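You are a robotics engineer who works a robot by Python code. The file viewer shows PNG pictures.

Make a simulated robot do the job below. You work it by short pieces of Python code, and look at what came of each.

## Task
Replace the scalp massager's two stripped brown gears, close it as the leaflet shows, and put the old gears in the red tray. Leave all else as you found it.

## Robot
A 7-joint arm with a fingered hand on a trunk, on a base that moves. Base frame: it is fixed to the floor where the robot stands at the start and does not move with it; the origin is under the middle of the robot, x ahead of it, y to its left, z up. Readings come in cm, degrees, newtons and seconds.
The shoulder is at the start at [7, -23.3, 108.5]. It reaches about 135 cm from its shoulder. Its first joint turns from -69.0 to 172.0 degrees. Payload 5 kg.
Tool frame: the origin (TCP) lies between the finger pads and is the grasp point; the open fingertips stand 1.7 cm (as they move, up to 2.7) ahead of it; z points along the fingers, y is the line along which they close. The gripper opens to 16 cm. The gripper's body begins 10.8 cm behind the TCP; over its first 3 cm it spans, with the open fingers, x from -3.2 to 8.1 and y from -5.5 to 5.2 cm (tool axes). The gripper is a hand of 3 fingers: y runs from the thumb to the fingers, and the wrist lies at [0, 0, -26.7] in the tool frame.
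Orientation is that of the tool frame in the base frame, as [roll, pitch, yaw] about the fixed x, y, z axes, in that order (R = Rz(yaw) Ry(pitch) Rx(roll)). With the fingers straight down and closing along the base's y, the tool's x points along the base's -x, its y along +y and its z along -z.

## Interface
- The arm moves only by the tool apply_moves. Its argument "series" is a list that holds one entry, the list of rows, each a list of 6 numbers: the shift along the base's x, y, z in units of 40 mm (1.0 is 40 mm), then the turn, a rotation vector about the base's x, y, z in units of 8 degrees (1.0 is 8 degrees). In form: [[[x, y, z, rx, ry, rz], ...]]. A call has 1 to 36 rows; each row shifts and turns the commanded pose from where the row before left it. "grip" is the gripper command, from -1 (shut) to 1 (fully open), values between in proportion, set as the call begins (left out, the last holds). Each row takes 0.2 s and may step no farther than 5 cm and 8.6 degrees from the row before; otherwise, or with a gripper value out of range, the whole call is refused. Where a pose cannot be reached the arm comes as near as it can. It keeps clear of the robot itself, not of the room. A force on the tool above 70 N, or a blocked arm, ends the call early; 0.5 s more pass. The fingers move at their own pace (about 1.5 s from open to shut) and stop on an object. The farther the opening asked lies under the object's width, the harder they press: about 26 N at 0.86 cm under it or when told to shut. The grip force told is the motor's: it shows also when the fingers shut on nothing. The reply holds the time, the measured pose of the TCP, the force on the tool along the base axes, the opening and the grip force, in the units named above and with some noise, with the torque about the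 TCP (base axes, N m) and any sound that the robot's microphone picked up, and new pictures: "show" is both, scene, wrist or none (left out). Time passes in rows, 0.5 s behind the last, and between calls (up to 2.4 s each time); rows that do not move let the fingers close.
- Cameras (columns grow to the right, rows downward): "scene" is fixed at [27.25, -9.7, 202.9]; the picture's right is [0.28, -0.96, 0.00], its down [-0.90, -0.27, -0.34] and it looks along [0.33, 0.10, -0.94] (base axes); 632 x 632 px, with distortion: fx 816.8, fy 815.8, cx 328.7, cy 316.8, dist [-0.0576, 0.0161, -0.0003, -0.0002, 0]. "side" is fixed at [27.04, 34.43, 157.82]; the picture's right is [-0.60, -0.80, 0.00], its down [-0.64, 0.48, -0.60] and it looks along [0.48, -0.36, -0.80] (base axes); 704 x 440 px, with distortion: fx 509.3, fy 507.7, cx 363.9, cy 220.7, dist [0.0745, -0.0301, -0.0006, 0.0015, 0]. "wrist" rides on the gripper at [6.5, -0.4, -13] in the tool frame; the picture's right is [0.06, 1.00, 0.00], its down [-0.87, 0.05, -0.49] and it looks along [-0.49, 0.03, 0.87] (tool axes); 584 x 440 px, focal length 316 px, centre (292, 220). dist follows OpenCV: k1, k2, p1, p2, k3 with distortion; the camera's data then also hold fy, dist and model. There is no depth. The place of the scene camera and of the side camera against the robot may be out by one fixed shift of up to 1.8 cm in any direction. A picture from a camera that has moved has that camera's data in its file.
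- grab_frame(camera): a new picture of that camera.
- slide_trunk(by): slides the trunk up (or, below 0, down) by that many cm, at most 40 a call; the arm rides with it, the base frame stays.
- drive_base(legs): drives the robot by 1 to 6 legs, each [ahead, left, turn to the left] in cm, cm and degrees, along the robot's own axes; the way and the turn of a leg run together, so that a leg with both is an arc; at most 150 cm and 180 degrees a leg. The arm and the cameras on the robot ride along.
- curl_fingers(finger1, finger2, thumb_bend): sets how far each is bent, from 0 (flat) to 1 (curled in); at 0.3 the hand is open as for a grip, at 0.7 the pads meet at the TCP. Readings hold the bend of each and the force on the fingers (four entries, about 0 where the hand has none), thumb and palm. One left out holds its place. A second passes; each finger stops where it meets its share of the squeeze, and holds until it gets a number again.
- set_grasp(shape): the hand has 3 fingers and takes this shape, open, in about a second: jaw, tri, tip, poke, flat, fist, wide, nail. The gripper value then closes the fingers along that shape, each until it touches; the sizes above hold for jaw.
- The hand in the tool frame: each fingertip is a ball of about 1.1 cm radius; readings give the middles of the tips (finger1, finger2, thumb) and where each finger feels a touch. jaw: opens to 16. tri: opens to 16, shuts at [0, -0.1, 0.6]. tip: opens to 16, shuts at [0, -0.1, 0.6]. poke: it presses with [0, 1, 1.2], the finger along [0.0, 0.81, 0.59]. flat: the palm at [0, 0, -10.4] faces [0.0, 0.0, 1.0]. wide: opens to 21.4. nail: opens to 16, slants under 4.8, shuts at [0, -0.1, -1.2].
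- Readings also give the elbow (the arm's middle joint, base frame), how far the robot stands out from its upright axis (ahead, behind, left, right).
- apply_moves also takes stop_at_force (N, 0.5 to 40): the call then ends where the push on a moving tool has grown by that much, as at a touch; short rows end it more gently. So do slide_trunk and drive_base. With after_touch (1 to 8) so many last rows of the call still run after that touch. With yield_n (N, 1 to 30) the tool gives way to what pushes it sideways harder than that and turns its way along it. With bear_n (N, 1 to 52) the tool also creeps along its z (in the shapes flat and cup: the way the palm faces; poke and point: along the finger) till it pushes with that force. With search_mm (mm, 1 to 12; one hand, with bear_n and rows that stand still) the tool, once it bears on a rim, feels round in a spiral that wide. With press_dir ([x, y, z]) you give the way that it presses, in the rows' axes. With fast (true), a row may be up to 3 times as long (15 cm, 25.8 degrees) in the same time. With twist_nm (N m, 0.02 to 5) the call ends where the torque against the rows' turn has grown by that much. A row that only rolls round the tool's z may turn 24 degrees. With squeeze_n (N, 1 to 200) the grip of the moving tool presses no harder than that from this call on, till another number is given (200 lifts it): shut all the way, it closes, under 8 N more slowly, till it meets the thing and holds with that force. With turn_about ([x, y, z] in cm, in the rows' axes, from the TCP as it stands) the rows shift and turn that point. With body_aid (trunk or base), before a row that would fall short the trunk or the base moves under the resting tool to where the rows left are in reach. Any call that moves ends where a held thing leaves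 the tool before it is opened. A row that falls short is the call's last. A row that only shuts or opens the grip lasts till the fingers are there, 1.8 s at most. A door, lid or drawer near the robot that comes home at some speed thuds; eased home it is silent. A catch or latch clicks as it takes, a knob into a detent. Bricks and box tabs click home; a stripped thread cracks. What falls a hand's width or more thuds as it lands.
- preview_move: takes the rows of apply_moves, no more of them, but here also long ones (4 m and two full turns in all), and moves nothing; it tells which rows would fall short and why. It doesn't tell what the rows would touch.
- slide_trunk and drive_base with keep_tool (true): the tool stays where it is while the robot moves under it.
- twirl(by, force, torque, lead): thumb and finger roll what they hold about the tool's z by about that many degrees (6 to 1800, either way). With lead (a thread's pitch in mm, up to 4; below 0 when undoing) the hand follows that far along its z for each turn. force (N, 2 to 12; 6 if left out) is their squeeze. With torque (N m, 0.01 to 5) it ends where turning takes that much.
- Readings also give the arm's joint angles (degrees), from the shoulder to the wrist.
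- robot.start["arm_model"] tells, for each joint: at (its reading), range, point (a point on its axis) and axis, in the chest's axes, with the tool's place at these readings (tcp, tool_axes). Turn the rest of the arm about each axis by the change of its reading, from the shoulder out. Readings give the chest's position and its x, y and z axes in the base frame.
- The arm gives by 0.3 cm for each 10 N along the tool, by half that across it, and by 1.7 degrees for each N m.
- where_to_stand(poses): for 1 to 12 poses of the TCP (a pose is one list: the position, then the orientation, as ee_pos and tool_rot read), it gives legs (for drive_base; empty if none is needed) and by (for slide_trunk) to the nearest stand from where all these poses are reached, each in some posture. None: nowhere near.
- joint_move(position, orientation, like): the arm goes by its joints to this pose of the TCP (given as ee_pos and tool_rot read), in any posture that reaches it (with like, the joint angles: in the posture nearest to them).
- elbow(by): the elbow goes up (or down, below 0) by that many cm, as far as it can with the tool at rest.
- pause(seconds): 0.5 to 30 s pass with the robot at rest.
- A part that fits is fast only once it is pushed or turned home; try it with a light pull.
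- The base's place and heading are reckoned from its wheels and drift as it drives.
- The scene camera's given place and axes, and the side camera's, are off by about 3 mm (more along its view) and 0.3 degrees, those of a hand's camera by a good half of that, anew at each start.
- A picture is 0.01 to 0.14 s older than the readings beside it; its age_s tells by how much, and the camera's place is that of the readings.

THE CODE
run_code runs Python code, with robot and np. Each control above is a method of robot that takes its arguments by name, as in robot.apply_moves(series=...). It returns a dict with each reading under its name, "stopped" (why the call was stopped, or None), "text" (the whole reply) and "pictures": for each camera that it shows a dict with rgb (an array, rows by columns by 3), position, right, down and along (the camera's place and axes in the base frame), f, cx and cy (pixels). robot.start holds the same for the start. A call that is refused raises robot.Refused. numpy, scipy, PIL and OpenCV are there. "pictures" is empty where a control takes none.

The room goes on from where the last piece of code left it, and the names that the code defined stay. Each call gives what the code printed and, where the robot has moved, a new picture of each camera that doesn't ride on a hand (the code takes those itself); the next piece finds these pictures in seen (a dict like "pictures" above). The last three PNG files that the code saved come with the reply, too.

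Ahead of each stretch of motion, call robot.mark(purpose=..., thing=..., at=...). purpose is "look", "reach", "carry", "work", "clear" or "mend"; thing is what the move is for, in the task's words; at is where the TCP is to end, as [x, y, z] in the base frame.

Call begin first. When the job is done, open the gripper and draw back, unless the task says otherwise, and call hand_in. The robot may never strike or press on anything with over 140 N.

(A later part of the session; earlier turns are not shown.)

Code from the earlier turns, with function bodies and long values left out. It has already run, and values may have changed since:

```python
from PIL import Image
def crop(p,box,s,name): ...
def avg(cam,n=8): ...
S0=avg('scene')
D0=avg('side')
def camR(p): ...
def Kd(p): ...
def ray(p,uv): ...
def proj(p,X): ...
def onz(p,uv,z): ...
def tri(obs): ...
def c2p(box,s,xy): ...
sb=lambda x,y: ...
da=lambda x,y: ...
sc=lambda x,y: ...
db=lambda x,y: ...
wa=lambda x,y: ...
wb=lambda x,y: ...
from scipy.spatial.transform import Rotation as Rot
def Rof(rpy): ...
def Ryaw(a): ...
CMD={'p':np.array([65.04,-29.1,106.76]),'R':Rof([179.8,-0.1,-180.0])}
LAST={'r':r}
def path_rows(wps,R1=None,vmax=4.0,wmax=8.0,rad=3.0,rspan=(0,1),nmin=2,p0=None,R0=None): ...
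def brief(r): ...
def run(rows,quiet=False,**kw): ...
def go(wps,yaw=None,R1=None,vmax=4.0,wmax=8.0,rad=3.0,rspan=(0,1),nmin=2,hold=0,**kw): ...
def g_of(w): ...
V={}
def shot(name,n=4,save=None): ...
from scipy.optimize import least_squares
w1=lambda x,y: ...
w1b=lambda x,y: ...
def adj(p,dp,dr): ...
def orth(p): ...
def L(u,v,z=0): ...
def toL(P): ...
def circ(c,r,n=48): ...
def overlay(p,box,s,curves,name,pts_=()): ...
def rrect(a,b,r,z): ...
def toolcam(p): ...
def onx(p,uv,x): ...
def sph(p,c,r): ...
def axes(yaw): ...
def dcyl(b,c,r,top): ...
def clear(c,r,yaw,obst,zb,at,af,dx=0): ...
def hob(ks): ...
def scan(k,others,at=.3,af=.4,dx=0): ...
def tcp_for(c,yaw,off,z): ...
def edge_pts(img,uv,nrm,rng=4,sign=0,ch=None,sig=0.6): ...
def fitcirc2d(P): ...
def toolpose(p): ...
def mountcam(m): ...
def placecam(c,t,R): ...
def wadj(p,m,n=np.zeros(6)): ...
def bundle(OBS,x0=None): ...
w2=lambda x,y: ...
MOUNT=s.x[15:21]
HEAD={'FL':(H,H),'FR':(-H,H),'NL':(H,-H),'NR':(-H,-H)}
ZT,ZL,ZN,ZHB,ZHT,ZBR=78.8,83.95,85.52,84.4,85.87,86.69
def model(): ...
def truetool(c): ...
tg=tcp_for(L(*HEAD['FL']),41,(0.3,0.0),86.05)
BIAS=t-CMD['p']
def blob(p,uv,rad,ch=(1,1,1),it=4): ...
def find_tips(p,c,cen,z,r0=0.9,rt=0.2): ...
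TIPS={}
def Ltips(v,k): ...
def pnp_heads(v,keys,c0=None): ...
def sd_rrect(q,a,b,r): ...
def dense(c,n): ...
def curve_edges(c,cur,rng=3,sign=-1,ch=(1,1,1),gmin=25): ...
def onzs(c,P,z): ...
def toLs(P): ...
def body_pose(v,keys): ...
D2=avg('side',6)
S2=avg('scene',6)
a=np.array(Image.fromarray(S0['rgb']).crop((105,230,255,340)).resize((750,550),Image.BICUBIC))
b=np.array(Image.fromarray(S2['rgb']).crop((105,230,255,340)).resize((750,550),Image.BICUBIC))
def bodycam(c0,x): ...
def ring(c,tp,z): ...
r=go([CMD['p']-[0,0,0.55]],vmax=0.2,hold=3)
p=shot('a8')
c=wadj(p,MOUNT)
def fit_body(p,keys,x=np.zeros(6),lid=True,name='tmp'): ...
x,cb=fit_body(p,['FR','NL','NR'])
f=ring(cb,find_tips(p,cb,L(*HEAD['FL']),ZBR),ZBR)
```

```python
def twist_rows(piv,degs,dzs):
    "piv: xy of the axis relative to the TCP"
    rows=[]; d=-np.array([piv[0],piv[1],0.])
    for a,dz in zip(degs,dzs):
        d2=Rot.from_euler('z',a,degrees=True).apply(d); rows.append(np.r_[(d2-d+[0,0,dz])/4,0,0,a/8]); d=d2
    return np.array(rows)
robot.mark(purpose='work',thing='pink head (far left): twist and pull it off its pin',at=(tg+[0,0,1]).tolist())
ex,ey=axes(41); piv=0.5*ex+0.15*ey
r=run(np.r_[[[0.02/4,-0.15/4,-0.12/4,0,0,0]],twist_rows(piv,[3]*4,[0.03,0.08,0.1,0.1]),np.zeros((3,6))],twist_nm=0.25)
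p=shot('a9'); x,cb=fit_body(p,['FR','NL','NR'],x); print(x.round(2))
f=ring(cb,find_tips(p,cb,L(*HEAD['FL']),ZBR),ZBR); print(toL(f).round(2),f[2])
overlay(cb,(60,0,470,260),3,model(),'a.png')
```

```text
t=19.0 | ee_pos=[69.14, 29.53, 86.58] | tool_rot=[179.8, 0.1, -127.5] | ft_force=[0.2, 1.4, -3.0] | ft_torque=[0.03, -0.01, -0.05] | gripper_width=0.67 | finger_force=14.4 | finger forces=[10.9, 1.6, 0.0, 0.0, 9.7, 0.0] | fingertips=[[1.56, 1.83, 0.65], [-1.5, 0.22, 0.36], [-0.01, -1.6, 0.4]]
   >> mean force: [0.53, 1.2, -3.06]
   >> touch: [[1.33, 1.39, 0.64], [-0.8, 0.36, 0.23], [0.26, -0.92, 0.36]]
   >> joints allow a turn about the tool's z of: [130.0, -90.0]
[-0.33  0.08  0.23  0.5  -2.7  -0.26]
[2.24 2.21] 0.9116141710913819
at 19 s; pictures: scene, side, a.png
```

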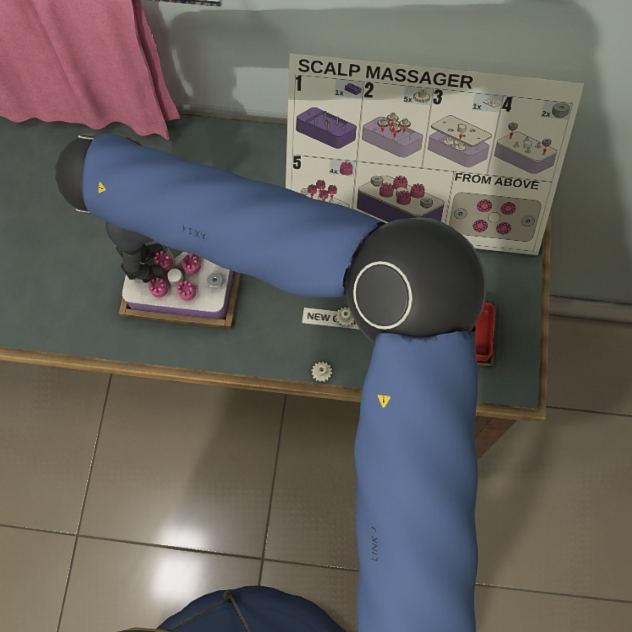

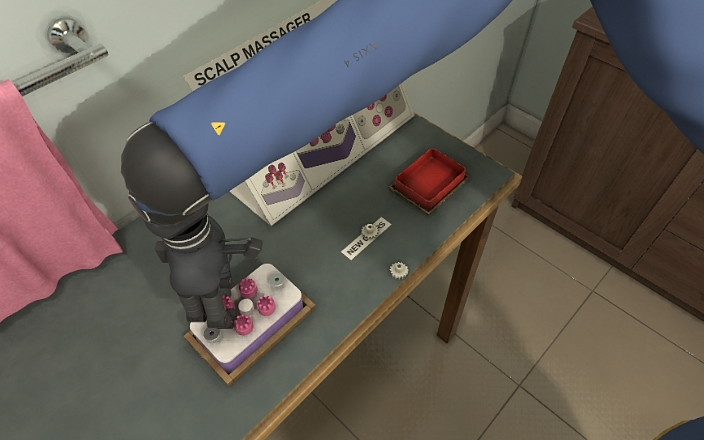

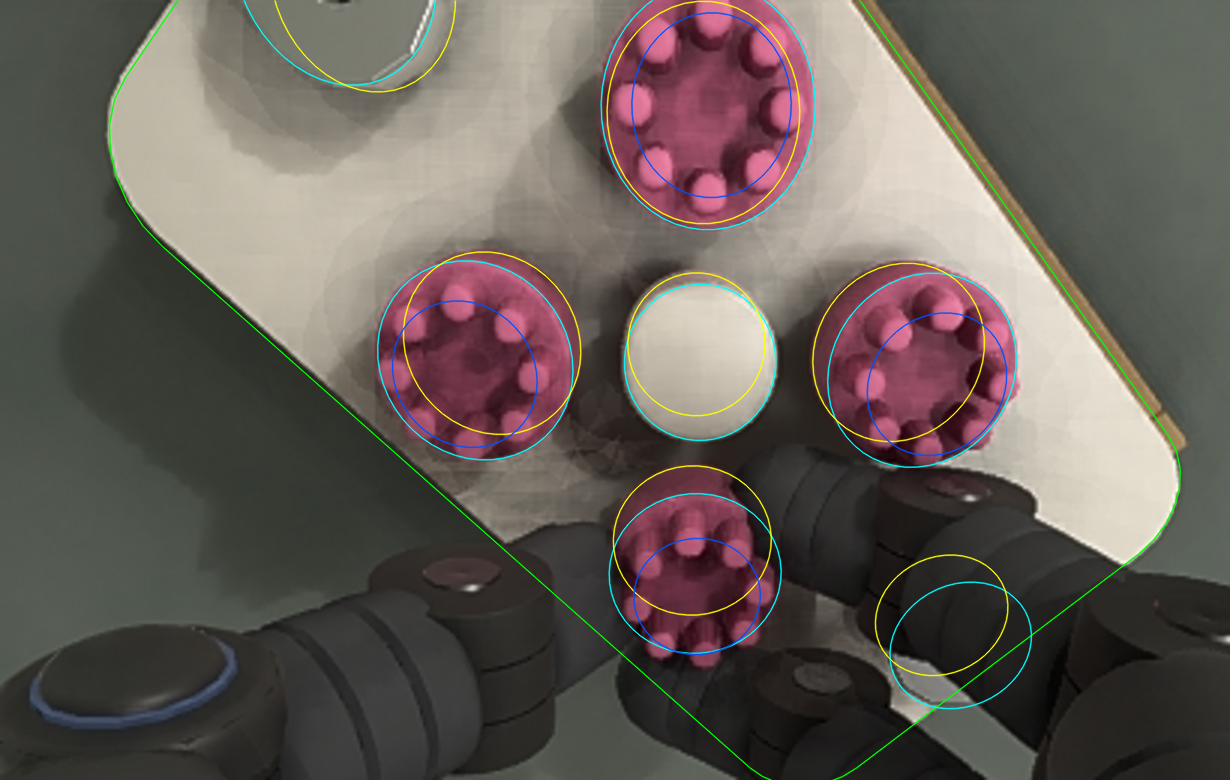

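```python
r=run([[0,0.04/4,-0.17/4,0,0,0],[0,0,-0.16/4,0,0,0],[0]*6,[0]*6,[0]*6],squeeze_n=5,grip=-1)
p=shot('a10'); x,cb=fit_body(p,['FR','NL','NR'],x*.5); print(x.round(2))
f=ring(cb,find_tips(p,cb,L(*HEAD['FL']),ZBR),ZBR); print(toL(f).round(2),f[2])
crop(p,(200,120,380,260),7,'a.png')
```

```text
t=20.1 | ee_pos=[69.16, 29.5, 86.26] | tool_rot=[-179.9, 0.2, -126.9] | ft_force=[3.2, 2.9, -0.1] | ft_torque=[0.01, 0.03, -0.01] | gripper_width=0.71 | finger_force=5.5 | finger forces=[5.9, 2.0, 0.0, 0.1, 4.0, 0.1] | fingertips=[[1.45, 1.82, 0.63], [-1.53, 0.39, 0.55], [-0.03, -1.74, 0.53]]
   >> mean force: [2.11, 1.78, -1.03]
   >> touch: [[1.37, 1.63, 0.46], [-0.83, 0.55, 0.47], [0.36, -1.05, 0.5]]
   >> joints allow a turn about the tool's z of: [130.0, -90.0]
[-0.1   0.01  0.03  0.24 -1.06  0.21]
[2.24 2.22] 0.9087089591277854
at 20 s; pictures: scene, side, a.png
```

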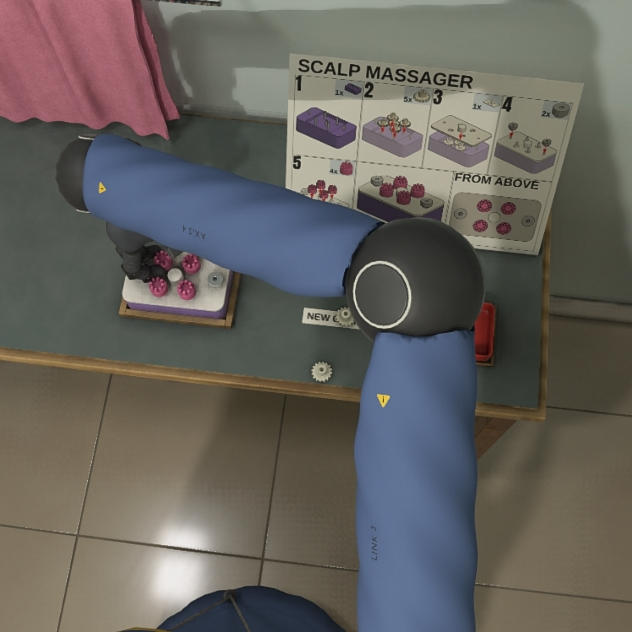

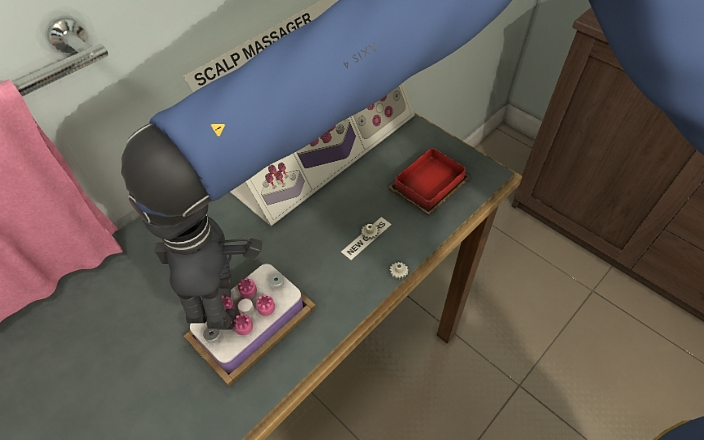

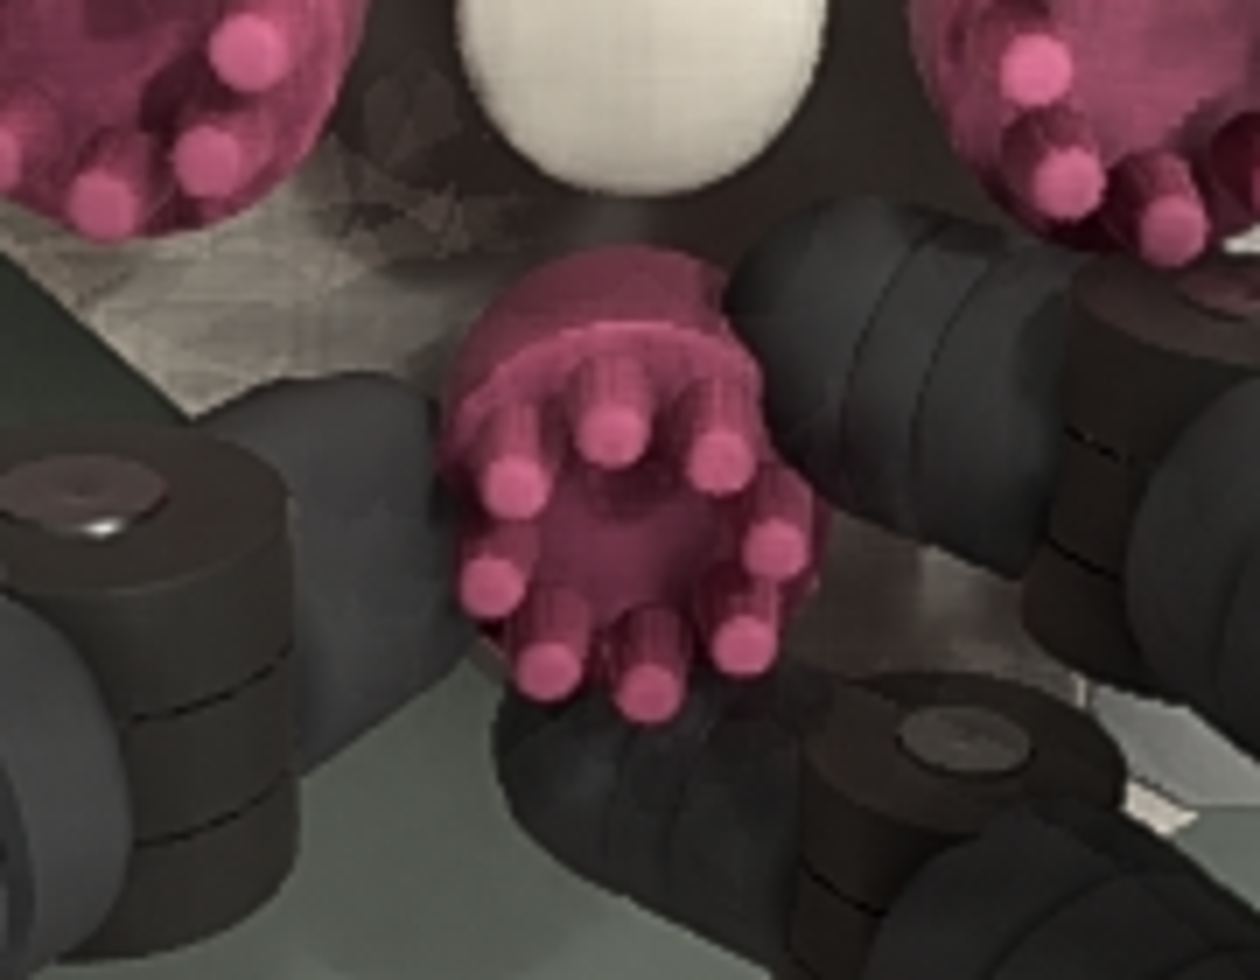

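```python
ex,ey=axes(53); piv=0.5*ex+0.15*ey
rows=twist_rows(piv,[-4,-4,-3,-3,-2],[0.02,0.06,0.1,0.14,0.18]); rows[0,:2]+=[0.06/4,0.04/4]
r=run(np.r_[rows,np.zeros((3,6))],stop_at_force=6)
p=shot('a11'); x,cb=fit_body(p,['FR','NL','NR'],x); print(x.round(2))
f=ring(cb,find_tips(p,cb,L(*HEAD['FL']),ZBR+.2),ZBR); print(toL(f).round(2),f[2])
crop(p,(200,120,380,260),7,'a.png')
```

```text
t=21.9 | ee_pos=[69.13, 29.45, 86.79] | tool_rot=[-179.9, 0.0, -142.9] | ft_force=[-0.8, -1.1, -4.6] | ft_torque=[0.02, -0.04, 0.01] | gripper_width=0.73 | finger_force=5.1 | finger forces=[5.7, 0.9, 0.0, 0.0, 3.3, 0.1] | fingertips=[[1.48, 1.77, 0.68], [-1.53, 0.54, 0.56], [-0.03, -1.8, 0.51]]
   >> mean force: [-0.66, -0.9, -4.33]
   >> touch: [[1.18, 1.35, 0.49], [-0.83, 0.55, 0.62], [0.27, -1.13, 0.52]]
   >> joints allow a turn about the tool's z of: [120.0, -110.0]
[-0.29 -0.01  0.25  0.68 -2.41 -0.08]
[2.27 2.31] 0.9068182543227877
at 22 s; pictures: scene, side, a.png
```

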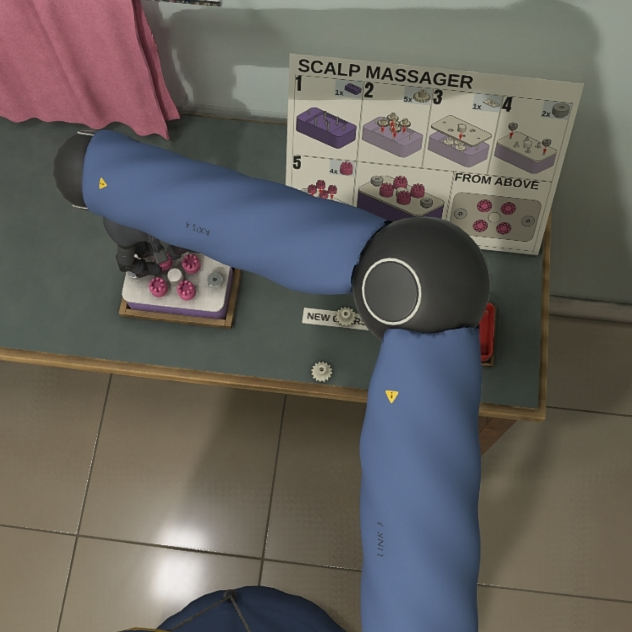

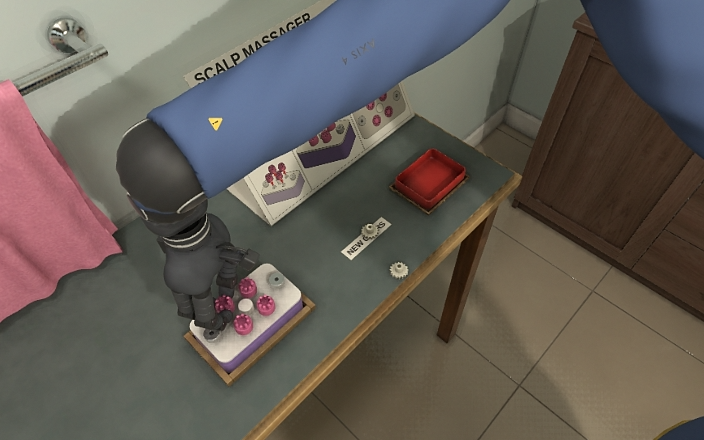

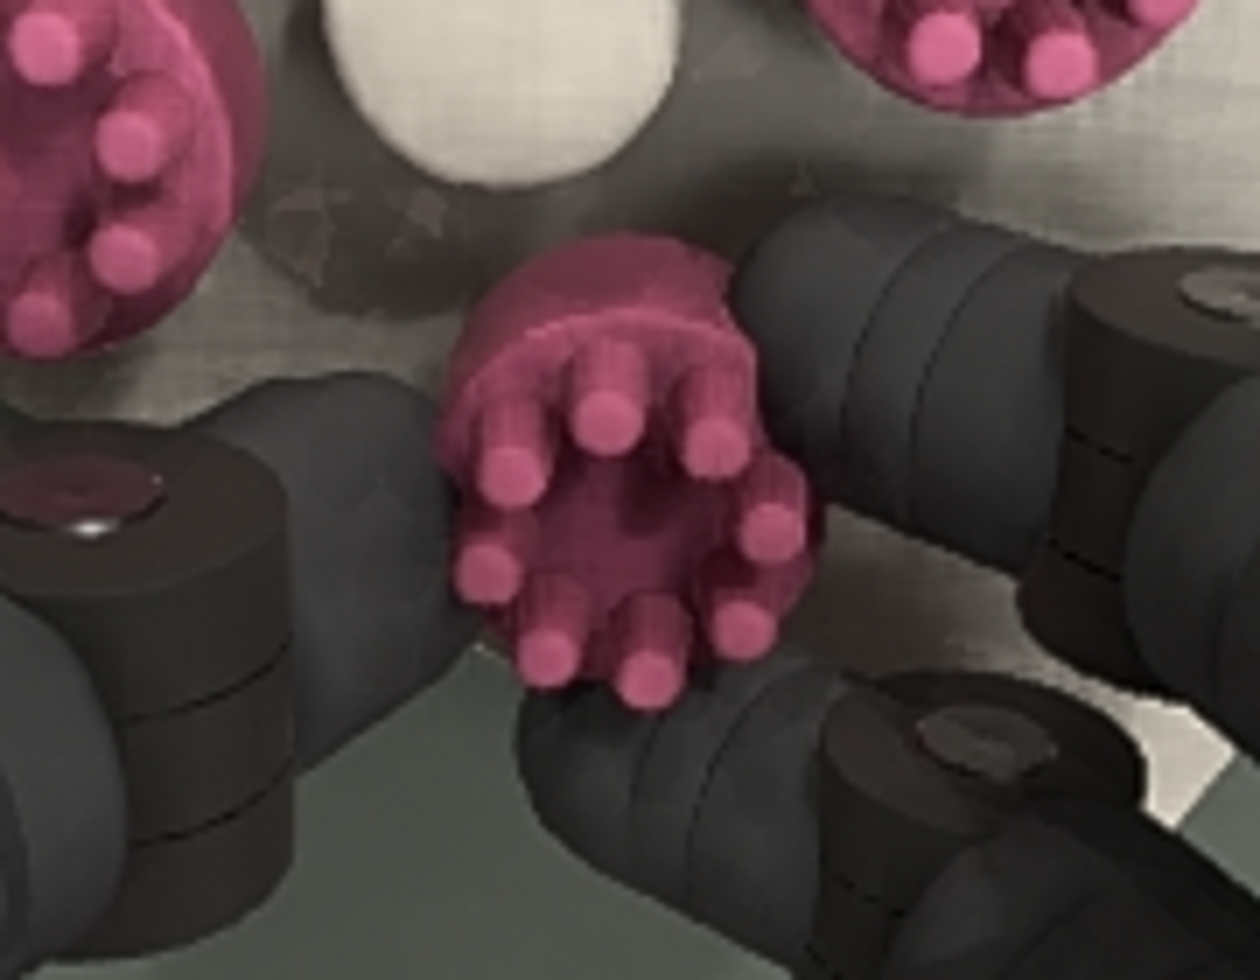

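```python
def phase(c,tp,z=ZBR):
    f=ring(c,tp,z); pp=onzs(c,tp,z); a=np.arctan2(pp[:,1]-f[1],pp[:,0]-f[0]); return np.degrees(np.angle(np.exp(8j*a).mean())/8)
print('cmd',CMD['p']+BIAS,CMD['R'].as_euler('xyz',degrees=True))
robot.mark(purpose='mend',thing='pink head (far left): set the massager down and grip anew with a finger braced on the lid',at=[69.42,29.74,86.1])
r=go([CMD['p']+[0,0,-0.5]],vmax=0.25)
tg=tcp_for(L(*HEAD['FL']),45,(0.72,0.1),86.3)
r=go([tg-BIAS],yaw=45,vmax=.15,wmax=3,grip=g_of(2.5),squeeze_n=200)
p=shot('a12',save='a.png')
for v in('a3','a7','a9','a10','a11','a12'):
    x_,cb=fit_body(V[v],['FR','NL','NR'],{'a7':[-.27,.18,.59,0,-3,0],'a9':[-.3,0,.2,0,-2.5,0],'a11':[-.3,0,.2,0,-2.5,0]}.get(v,np.zeros(6)))
    tp={k:find_tips(V[v],cb,L(*HEAD[k]),ZBR) for k in HEAD}
    print(v,x_.round(2),{k:round(phase(cb,tp[k]),1) for k in HEAD if len(tp[k])>4},toL(ring(cb,tp['FL'],ZBR)).round(2),ring(cb,tp['FL'],ZBR)[2].round(3))
```

```text
cmd [69.17839095 29.39902727 86.86      ] [ 1.80000000e+02  1.27222187e-14 -1.43000000e+02]
t=22.6 | ee_pos=[69.45, 29.48, 86.32] | tool_rot=[-179.9, 0.0, -142.9] | ft_force=[2.4, 0.2, 0.4] | ft_torque=[-0.03, -0.06, -0.01] | gripper_width=0.81 | finger_force=4.8 | finger forces=[4.2, 2.1, 0.1, 0.0, 4.7, 0.0] | fingertips=[[1.48, 1.79, 0.73], [-1.48, 0.56, 0.5], [-0.03, -1.8, 0.51]]
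   >> touch: [[1.19, 1.25, 0.61], [-0.78, 0.55, 0.54], [0.19, -1.06, 0.49]]
   >> joints allow a turn about the tool's z of: [120.0, -110.0]
t=23.9 | ee_pos=[69.54, 29.76, 86.38] | tool_rot=[179.9, 0.0, -135.2] | ft_force=[-0.9, 0.2, 1.6] | ft_torque=[0.02, 0.01, 0.03] | gripper_width=2.41 | finger_force=0.0 | finger forces=[1.0, 0.0, 0.1, 0.0, 0.1, 0.1] | fingertips=[[1.52, 2.34, 0.62], [-1.49, 2.2, 0.61], [0.0, -2.37, 0.48]]
   >> touch: [[1.04, 3.01, 0.53], -, -]
   >> joints allow a turn about the tool's z of: [130.0, -100.0]
a3 [ 0.02  0.07 -0.03 -0.13 -0.33  0.05] {'FL': np.float64(10.1), 'FR': np.float64(9.6), 'NL': np.float64(10.0), 'NR': np.float64(9.9)} [2.2 2.2] 0.902
a7 [-0.27  0.18  0.59 -0.2  -3.19 -0.09] {'FL': np.float64(8.0), 'FR': np.float64(10.1), 'NL': np.float64(9.9), 'NR': np.float64(9.9)} [2.29 2.26] 0.902
a9 [-0.33  0.08  0.23  0.5  -2.7  -0.26] {'FL': np.float64(18.8), 'FR': np.float64(9.9), 'NL': np.float64(9.9), 'NR': np.float64(9.9)} [2.24 2.21] 0.912
a10 [-0.1   0.01  0.03  0.24 -1.06  0.21] {'FL': np.float64(19.0), 'FR': np.float64(10.0), 'NL': np.float64(9.8), 'NR': np.float64(9.8)} [2.24 2.22] 0.909
a11 [-0.29 -0.01  0.25  0.68 -2.41 -0.08] {'FL': np.float64(4.2), 'FR': np.float64(10.0), 'NL': np.float64(10.0), 'NR': np.float64(9.9)} [2.27 2.31] 0.907
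a12 [ 0.06  0.02  0.05  0.01 -0.44  0.08] {'FL': np.float64(3.4), 'FR': np.float64(9.8), 'NL': np.float64(10.0), 'NR': np.float64(10.1)} [2.25 2.24] 0.92
at 24 s; pictures: scene, side, a.png
```

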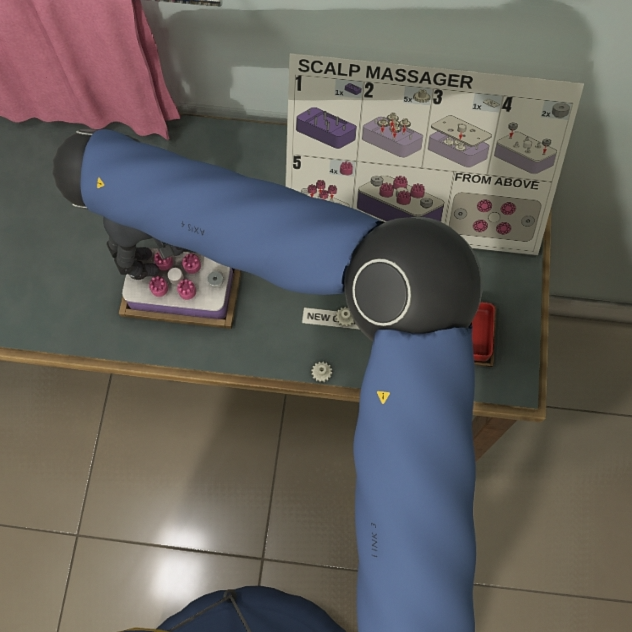

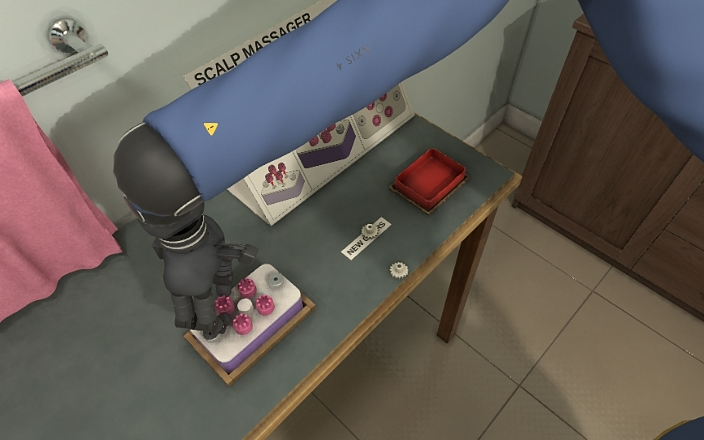

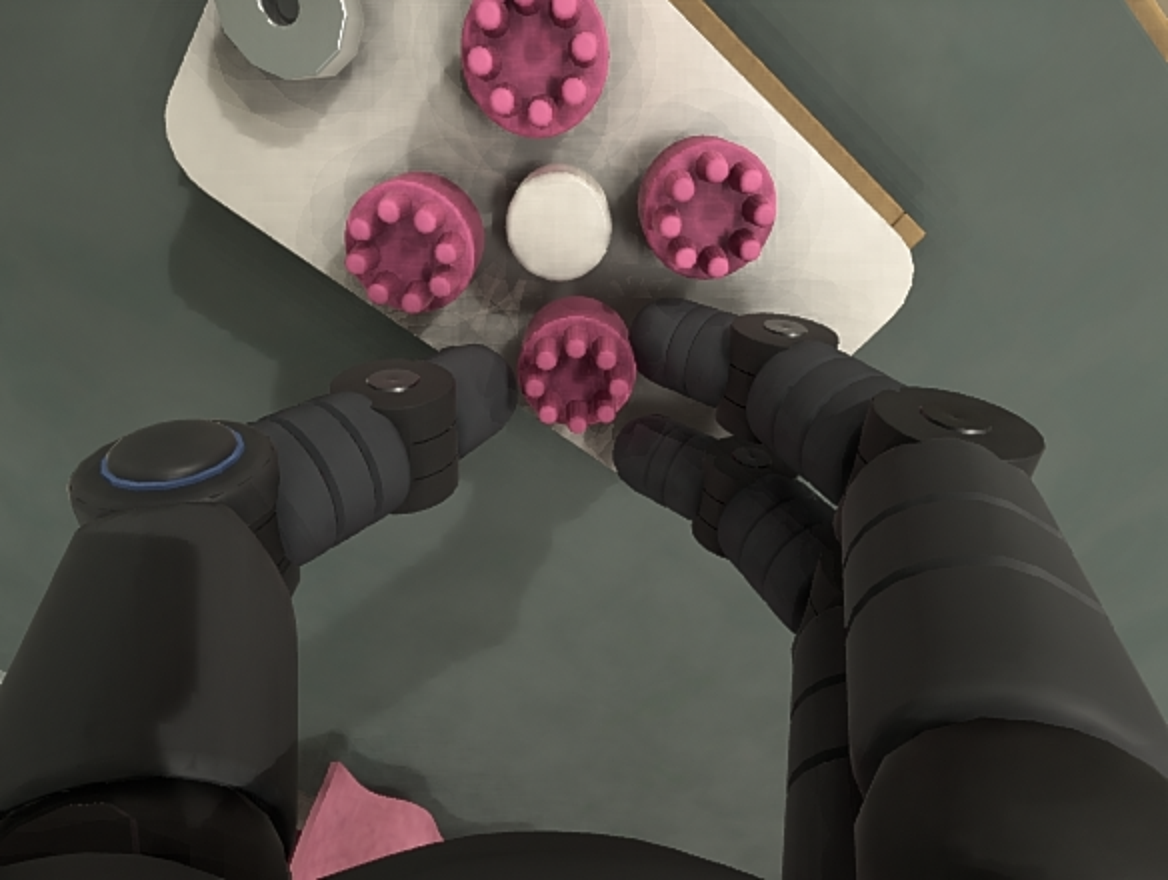

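```python
for v,n in(('a3','a.png'),('a12','b.png')):
    x_,cb=fit_body(V[v],['FR','NL','NR']); c0=proj(cb,L(*HEAD['FL'],85.5)).astype(int)
    overlay(cb,(c0[0]-60,c0[1]-55,c0[0]+60,c0[1]+50),9,model(),n)
    tp=find_tips(V[v],cb,L(*HEAD['FL']),ZBR)
    for z in(86.69,86.8,86.9,87.0): f=ring(cb,tp,z); print(v,z,toL(f).round(3),f[2].round(3))
D2=avg('side',8)
a=np.array(Image.fromarray(D0['rgb']).crop((200,270,280,340)).resize((640,560),Image.BICUBIC)); b=np.array(Image.fromarray(D2['rgb']).crop((200,270,280,340)).resize((640,560),Image.BICUBIC))
Image.fromarray(np.hstack([a,b])).save('c.png')
```

```text
a3 86.69 [2.202 2.199] 0.902
a3 86.8 [2.174 2.154] 0.894
a3 86.9 [2.148 2.112] 0.887
a3 87.0 [2.121 2.071] 0.88
a12 86.69 [2.252 2.237] 0.92
a12 86.8 [2.222 2.198] 0.912
a12 86.9 [2.194 2.162] 0.904
a12 87.0 [2.167 2.126] 0.897
at 24 s; pictures: a.png, b.png, c.png
```

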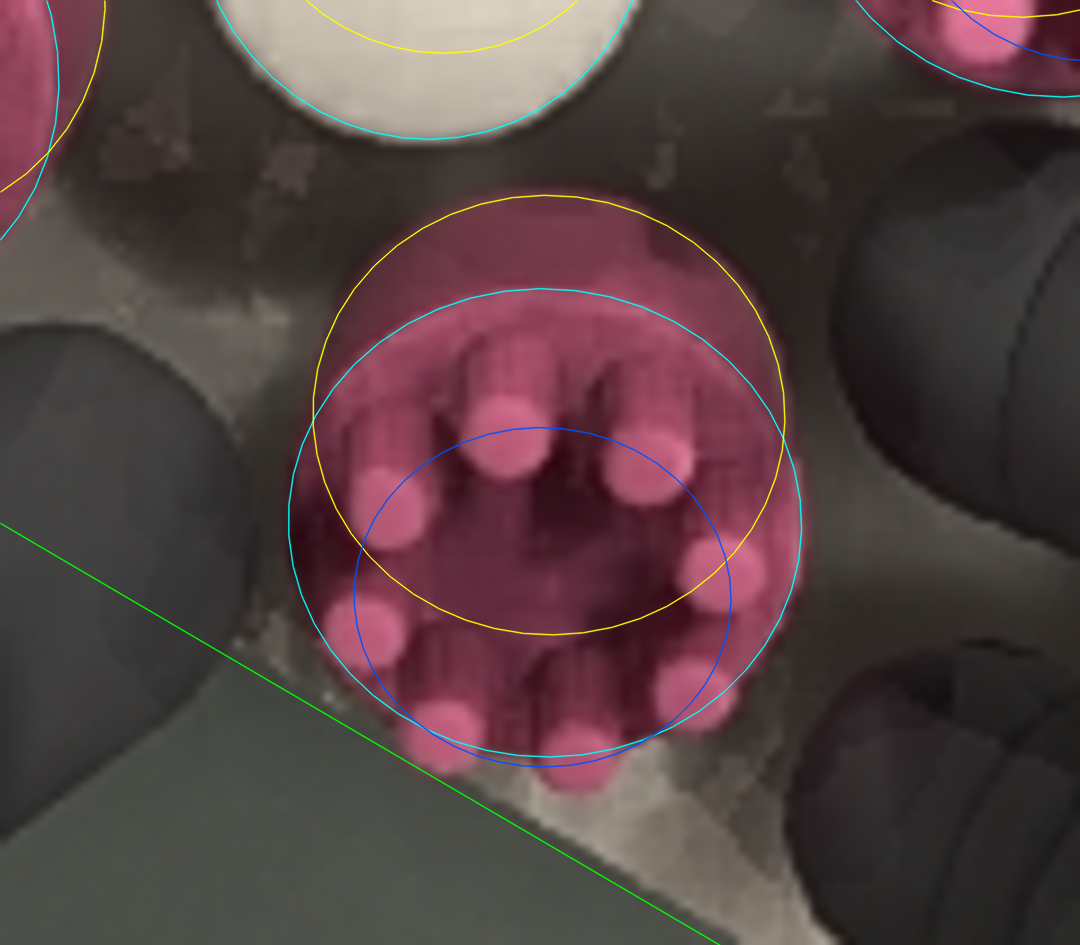

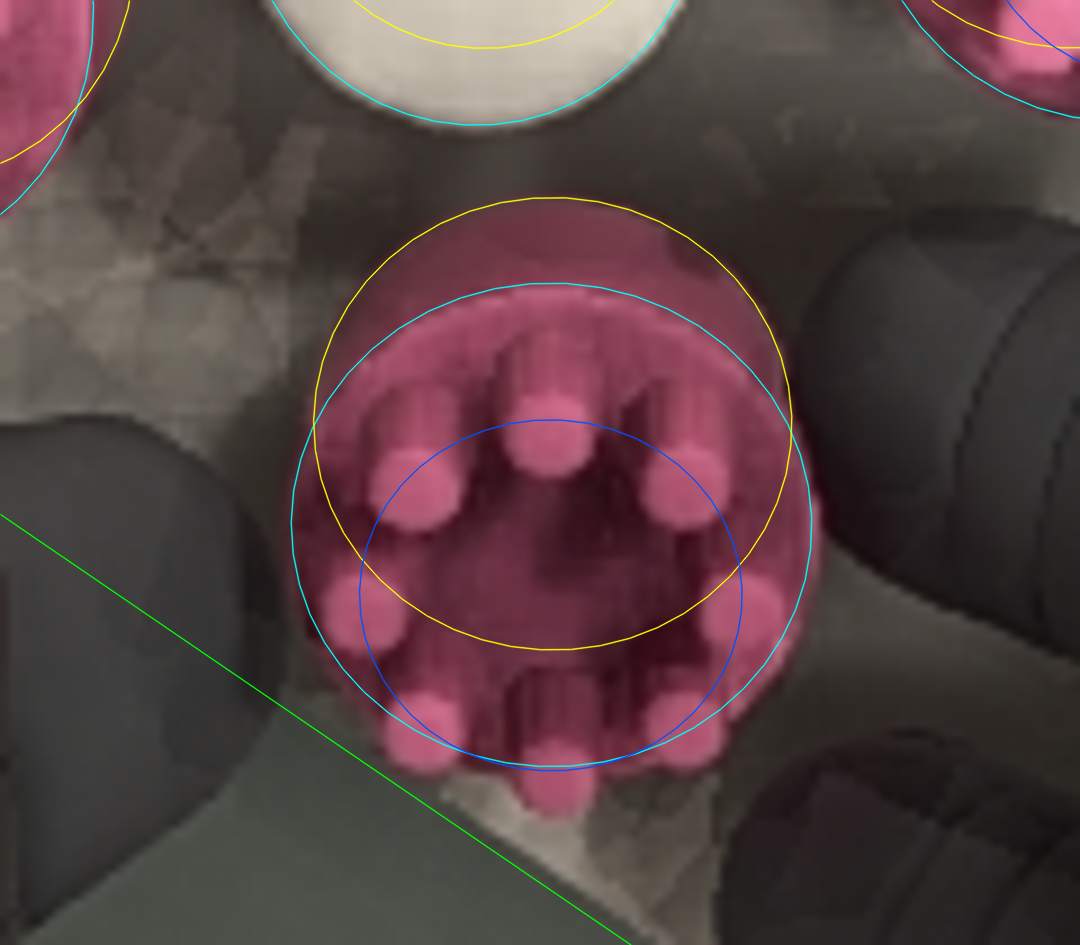

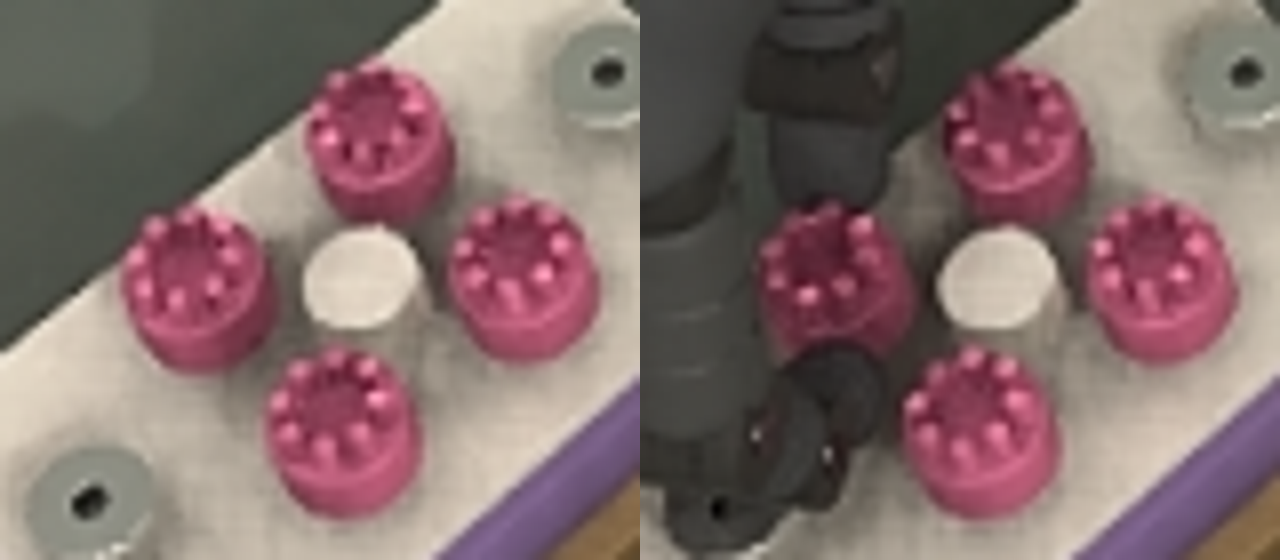

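```python
robot.mark(purpose='work',thing='pink head (far left): brace finger 2 on the lid and lever the head off',at=[69.42,29.74,86.1])
r=go([CMD['p']+[-0.05,-0.03,-0.42]],vmax=0.15,hold=2,squeeze_n=16)
r=robot.curl_fingers(finger1=0.85,thumb_bend=0.85); LAST['r']=r; brief(r); print(r['bend'])
p=shot('a13'); crop(p,(180,110,400,270),6,'a.png')
```

```text
t=25.1 | ee_pos=[69.32, 29.71, 86.12] | tool_rot=[180.0, 0.0, -135.2] | ft_force=[-1.5, -1.8, 8.9] | ft_torque=[-0.02, 0.01, 0.06] | gripper_width=2.5 | finger_force=0.0 | finger forces=[2.7, 2.4, 0.0, 0.1, 5.1, 0.0] | fingertips=[[1.46, 2.22, 0.6], [-1.49, 2.2, 0.61], [0.07, -2.41, 0.35]]
   >> mean force: [-0.97, -0.57, 7.26]
   >> touch: [[1.17, 2.98, 0.85], [-1.55, 2.14, 1.84], [0.48, -2.74, 1.76]]
   >> joints allow a turn about the tool's z of: [130.0, -100.0]
t=26.0 | ee_pos=[69.35, 29.69, 86.12] | tool_rot=[-180.0, 0.0, -135.2] | ft_force=[0.7, -0.8, 4.9] | ft_torque=[0.07, -0.06, 0.02] | gripper_width=2.74 | finger_force=9.0 | finger forces=[6.2, 1.5, 0.0, 0.0, 10.1, 0.0] | fingertips=[[1.48, 2.15, 0.62], [-1.49, 2.2, 0.61], [0.11, -1.89, 0.4]]
   >> mean force: [-0.18, -0.96, 6.59]
   >> touch: [[1.22, 1.39, 0.5], [-1.23, 2.08, 1.85], [0.33, -1.4, 0.81]]
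[0.65, 0.64, 0.66]
at 27 s; pictures: scene, side, a.png
```

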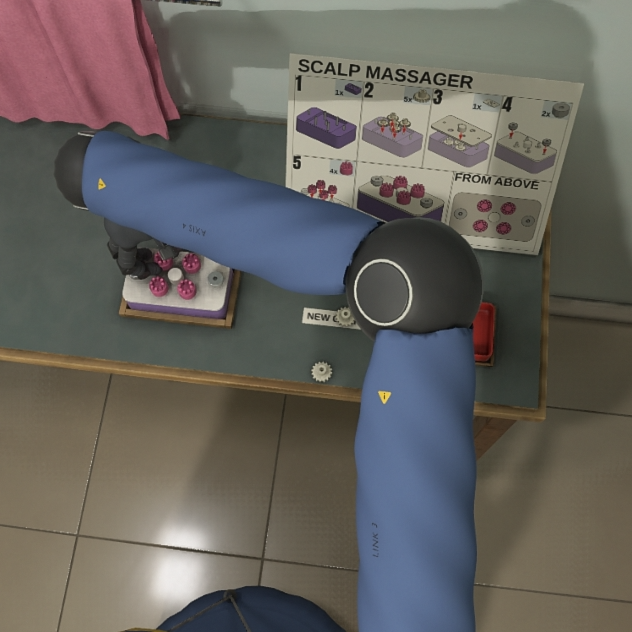

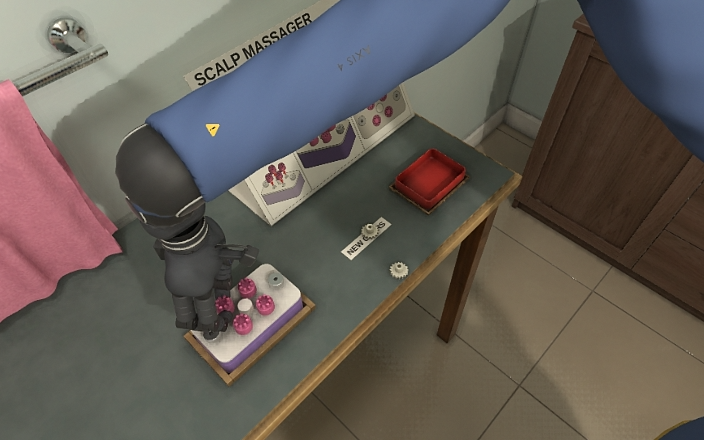

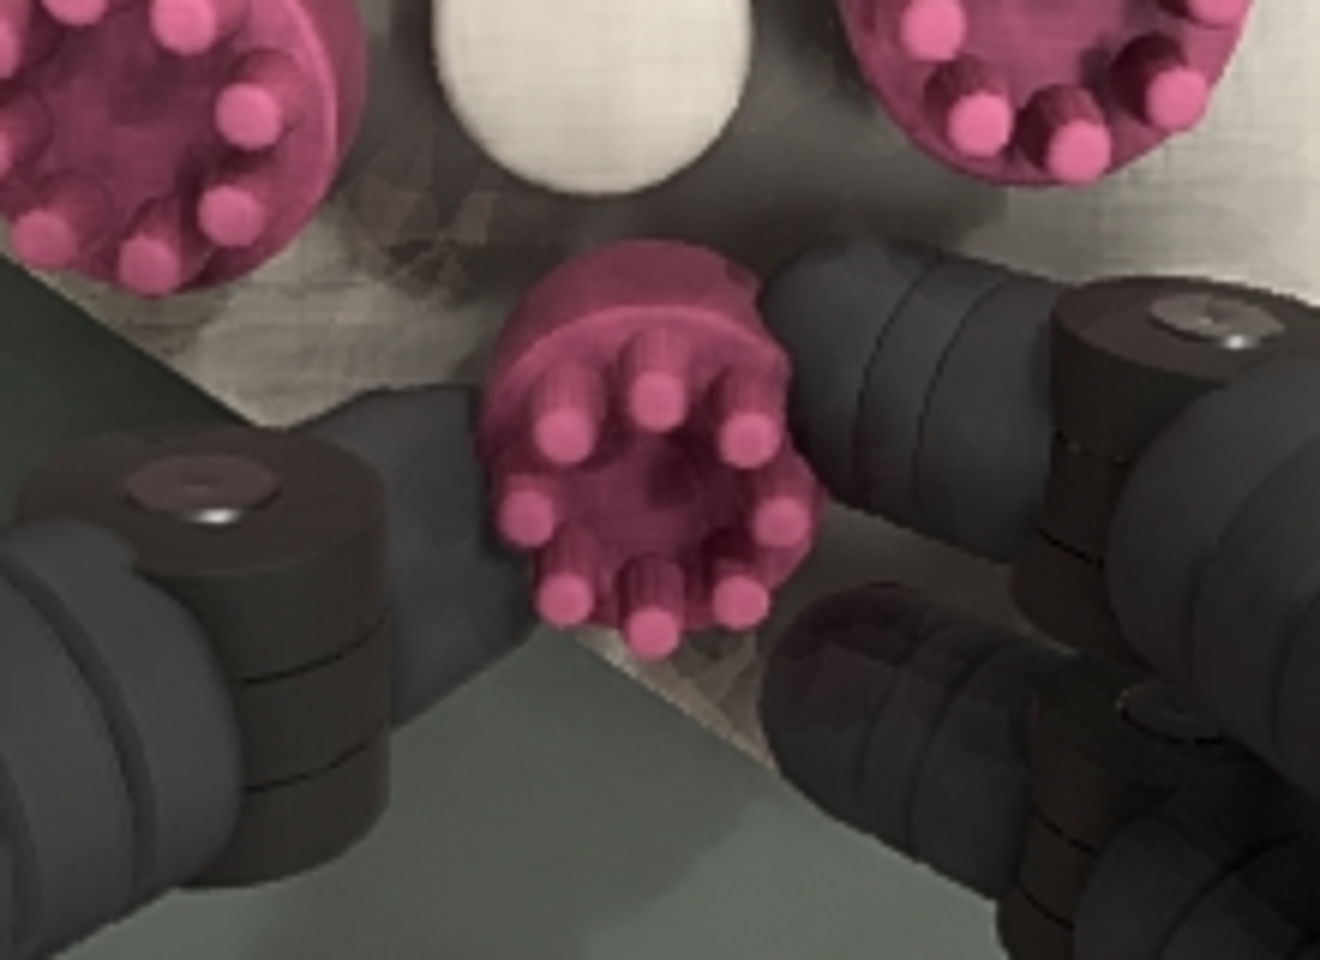

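```python
def rock_rows(piv_tool,axis_tool,degs,ups):
    "turn about a tool-fixed line through piv_tool while that point rises by ups"
    R=CMD['R']; a=R.apply(np.array(axis_tool,float)/np.linalg.norm(axis_tool)); rows=[]
    for dg,up in zip(degs,ups):
        R2=Rot.from_rotvec(a*dg,degrees=True)*R
        d=R.apply(piv_tool)-R2.apply(piv_tool)+[0,0,up]; rows.append(np.r_[d/4,a*dg/8]); R=R2
    return np.array(rows)
PIV=np.array([0.75,0.12,0.55]); AX=np.array([0.325,0.946,0])
def headstate(name,k='FL',keys=('FR','NL','NR'),z=ZBR+.2):
    p=shot(name); x_,cb=fit_body(p,list(keys)); tp=find_tips(p,cb,L(*HEAD[k])+0.15*np.array([.7,.7,0]),z)
    f=ring(cb,tp,ZBR); print('body',x_.round(2),'head',toL(f).round(2),f[2].round(3),len(tp)); return p,cb
st=np.radians(1.75)*2.75
r=run(np.r_[rock_rows(PIV,AX,[1.75]*4,[st-0.03]*4),np.zeros((2,6))])
p,cb=headstate('a14'); overlay(cb,(60,0,470,270),3,model(),'a.png')
```

```text
t=28.0 | ee_pos=[69.43, 29.84, 86.2] | tool_rot=[-178.0, -6.2, -135.2] | ft_force=[0.2, -0.8, 5.0] | ft_torque=[0.2, -0.11, 0.0] | gripper_width=2.23 | finger_force=9.3 | finger forces=[4.2, 8.6, 0.0, 0.0, 4.6, 0.0] | fingertips=[[1.48, 1.69, 0.46], [-1.48, 2.01, 0.4], [-0.01, -1.7, 0.5]]
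   >> mean force: [-0.25, -0.55, 6.27]
   >> touch: [[1.42, 1.29, 0.33], [-2.06, 1.84, 1.6], [0.37, -1.09, 0.3]]
   >> joints allow a turn about the tool's z of: [130.0, -50.0]
body [-0.05 -0.06 -0.01 -0.16 -0.4   0.39] head [2.27 2.26] 0.911 8
at 28 s; pictures: scene, side, a.png
```

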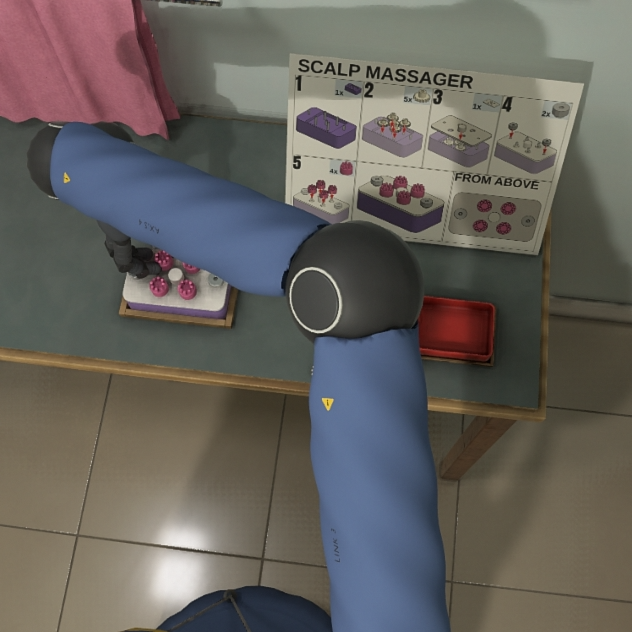

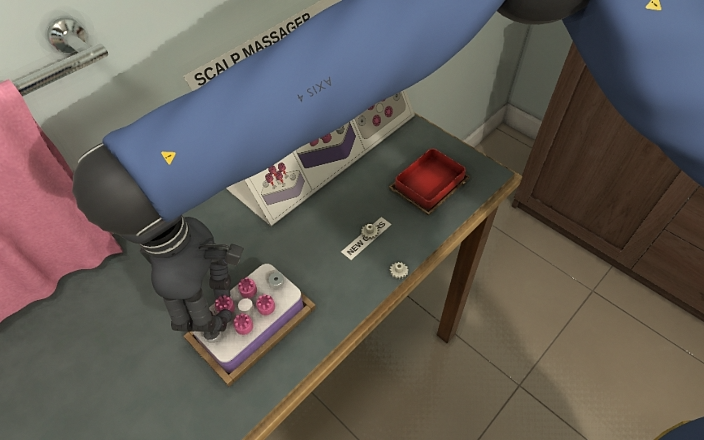

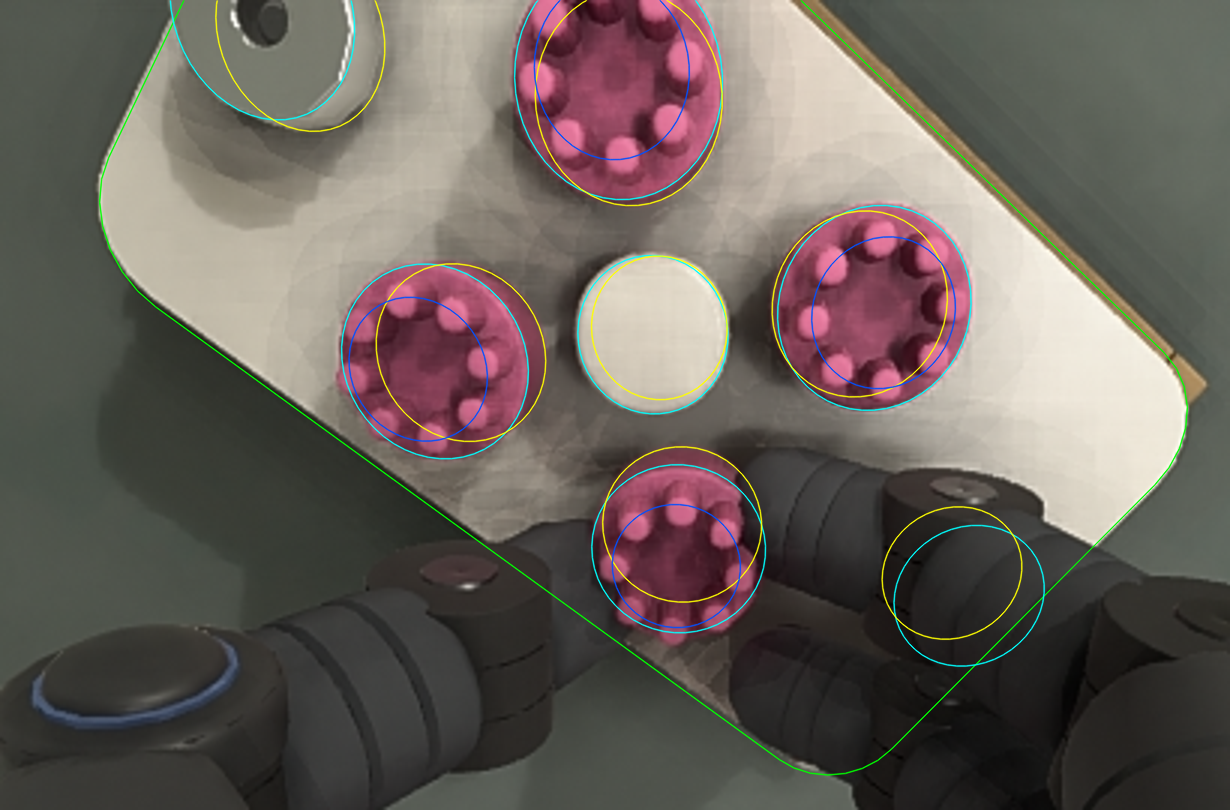

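```python
r=run([[0]*6],squeeze_n=200,quiet=True)
r=robot.curl_fingers(finger1=0.9,thumb_bend=0.9); LAST['r']=r; brief(r)
st=np.radians(1.75)*2.6
r=run(np.r_[rock_rows(PIV,AX,[1.75]*4,[st-0.01]*4),np.zeros((2,6))])
p,cb=headstate('a15'); overlay(cb,(60,0,470,270),3,model(),'a.png')
```

```text
t=29.4 | ee_pos=[69.51, 29.81, 86.23] | tool_rot=[-177.9, -6.2, -135.2] | ft_force=[2.7, -2.7, 5.9] | ft_torque=[0.34, -0.06, 0.11] | gripper_width=2.02 | finger_force=23.2 | finger forces=[14.8, 11.6, 0.0, 0.1, 20.3, 0.1] | fingertips=[[1.5, 1.84, 0.47], [-1.51, 2.1, 0.46], [-0.02, -1.28, 0.45]]
   >> mean force: [2.16, -2.41, 5.8]
   >> touch: [[1.39, 1.47, 0.3], [-2.11, 1.89, 1.65], [0.22, -0.81, 0.31]]
t=31.1 | ee_pos=[69.65, 29.82, 86.41] | tool_rot=[-175.7, -12.9, -135.2] | ft_force=[2.6, -1.2, 8.0] | ft_torque=[0.25, -0.01, 0.04] | gripper_width=1.94 | finger_force=20.9 | finger forces=[15.9, 8.7, 0.1, 0.0, 18.0, 0.1] | fingertips=[[1.5, 1.99, 0.47], [-1.51, 2.1, 0.46], [-0.07, -1.15, 0.35]]
   >> mean force: [2.37, -1.47, 7.56]
   >> touch: [[1.36, 1.54, 0.45], [-2.09, 1.81, 1.6], [0.22, -0.59, 0.32]]
   >> joints allow a turn about the tool's z of: [130.0, 0.0]
body [-0.11 -0.05  0.03 -0.32 -0.33 -0.03] head [2.46 2.24] 0.944 8
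at 31 s; pictures: scene, side, a.png
```

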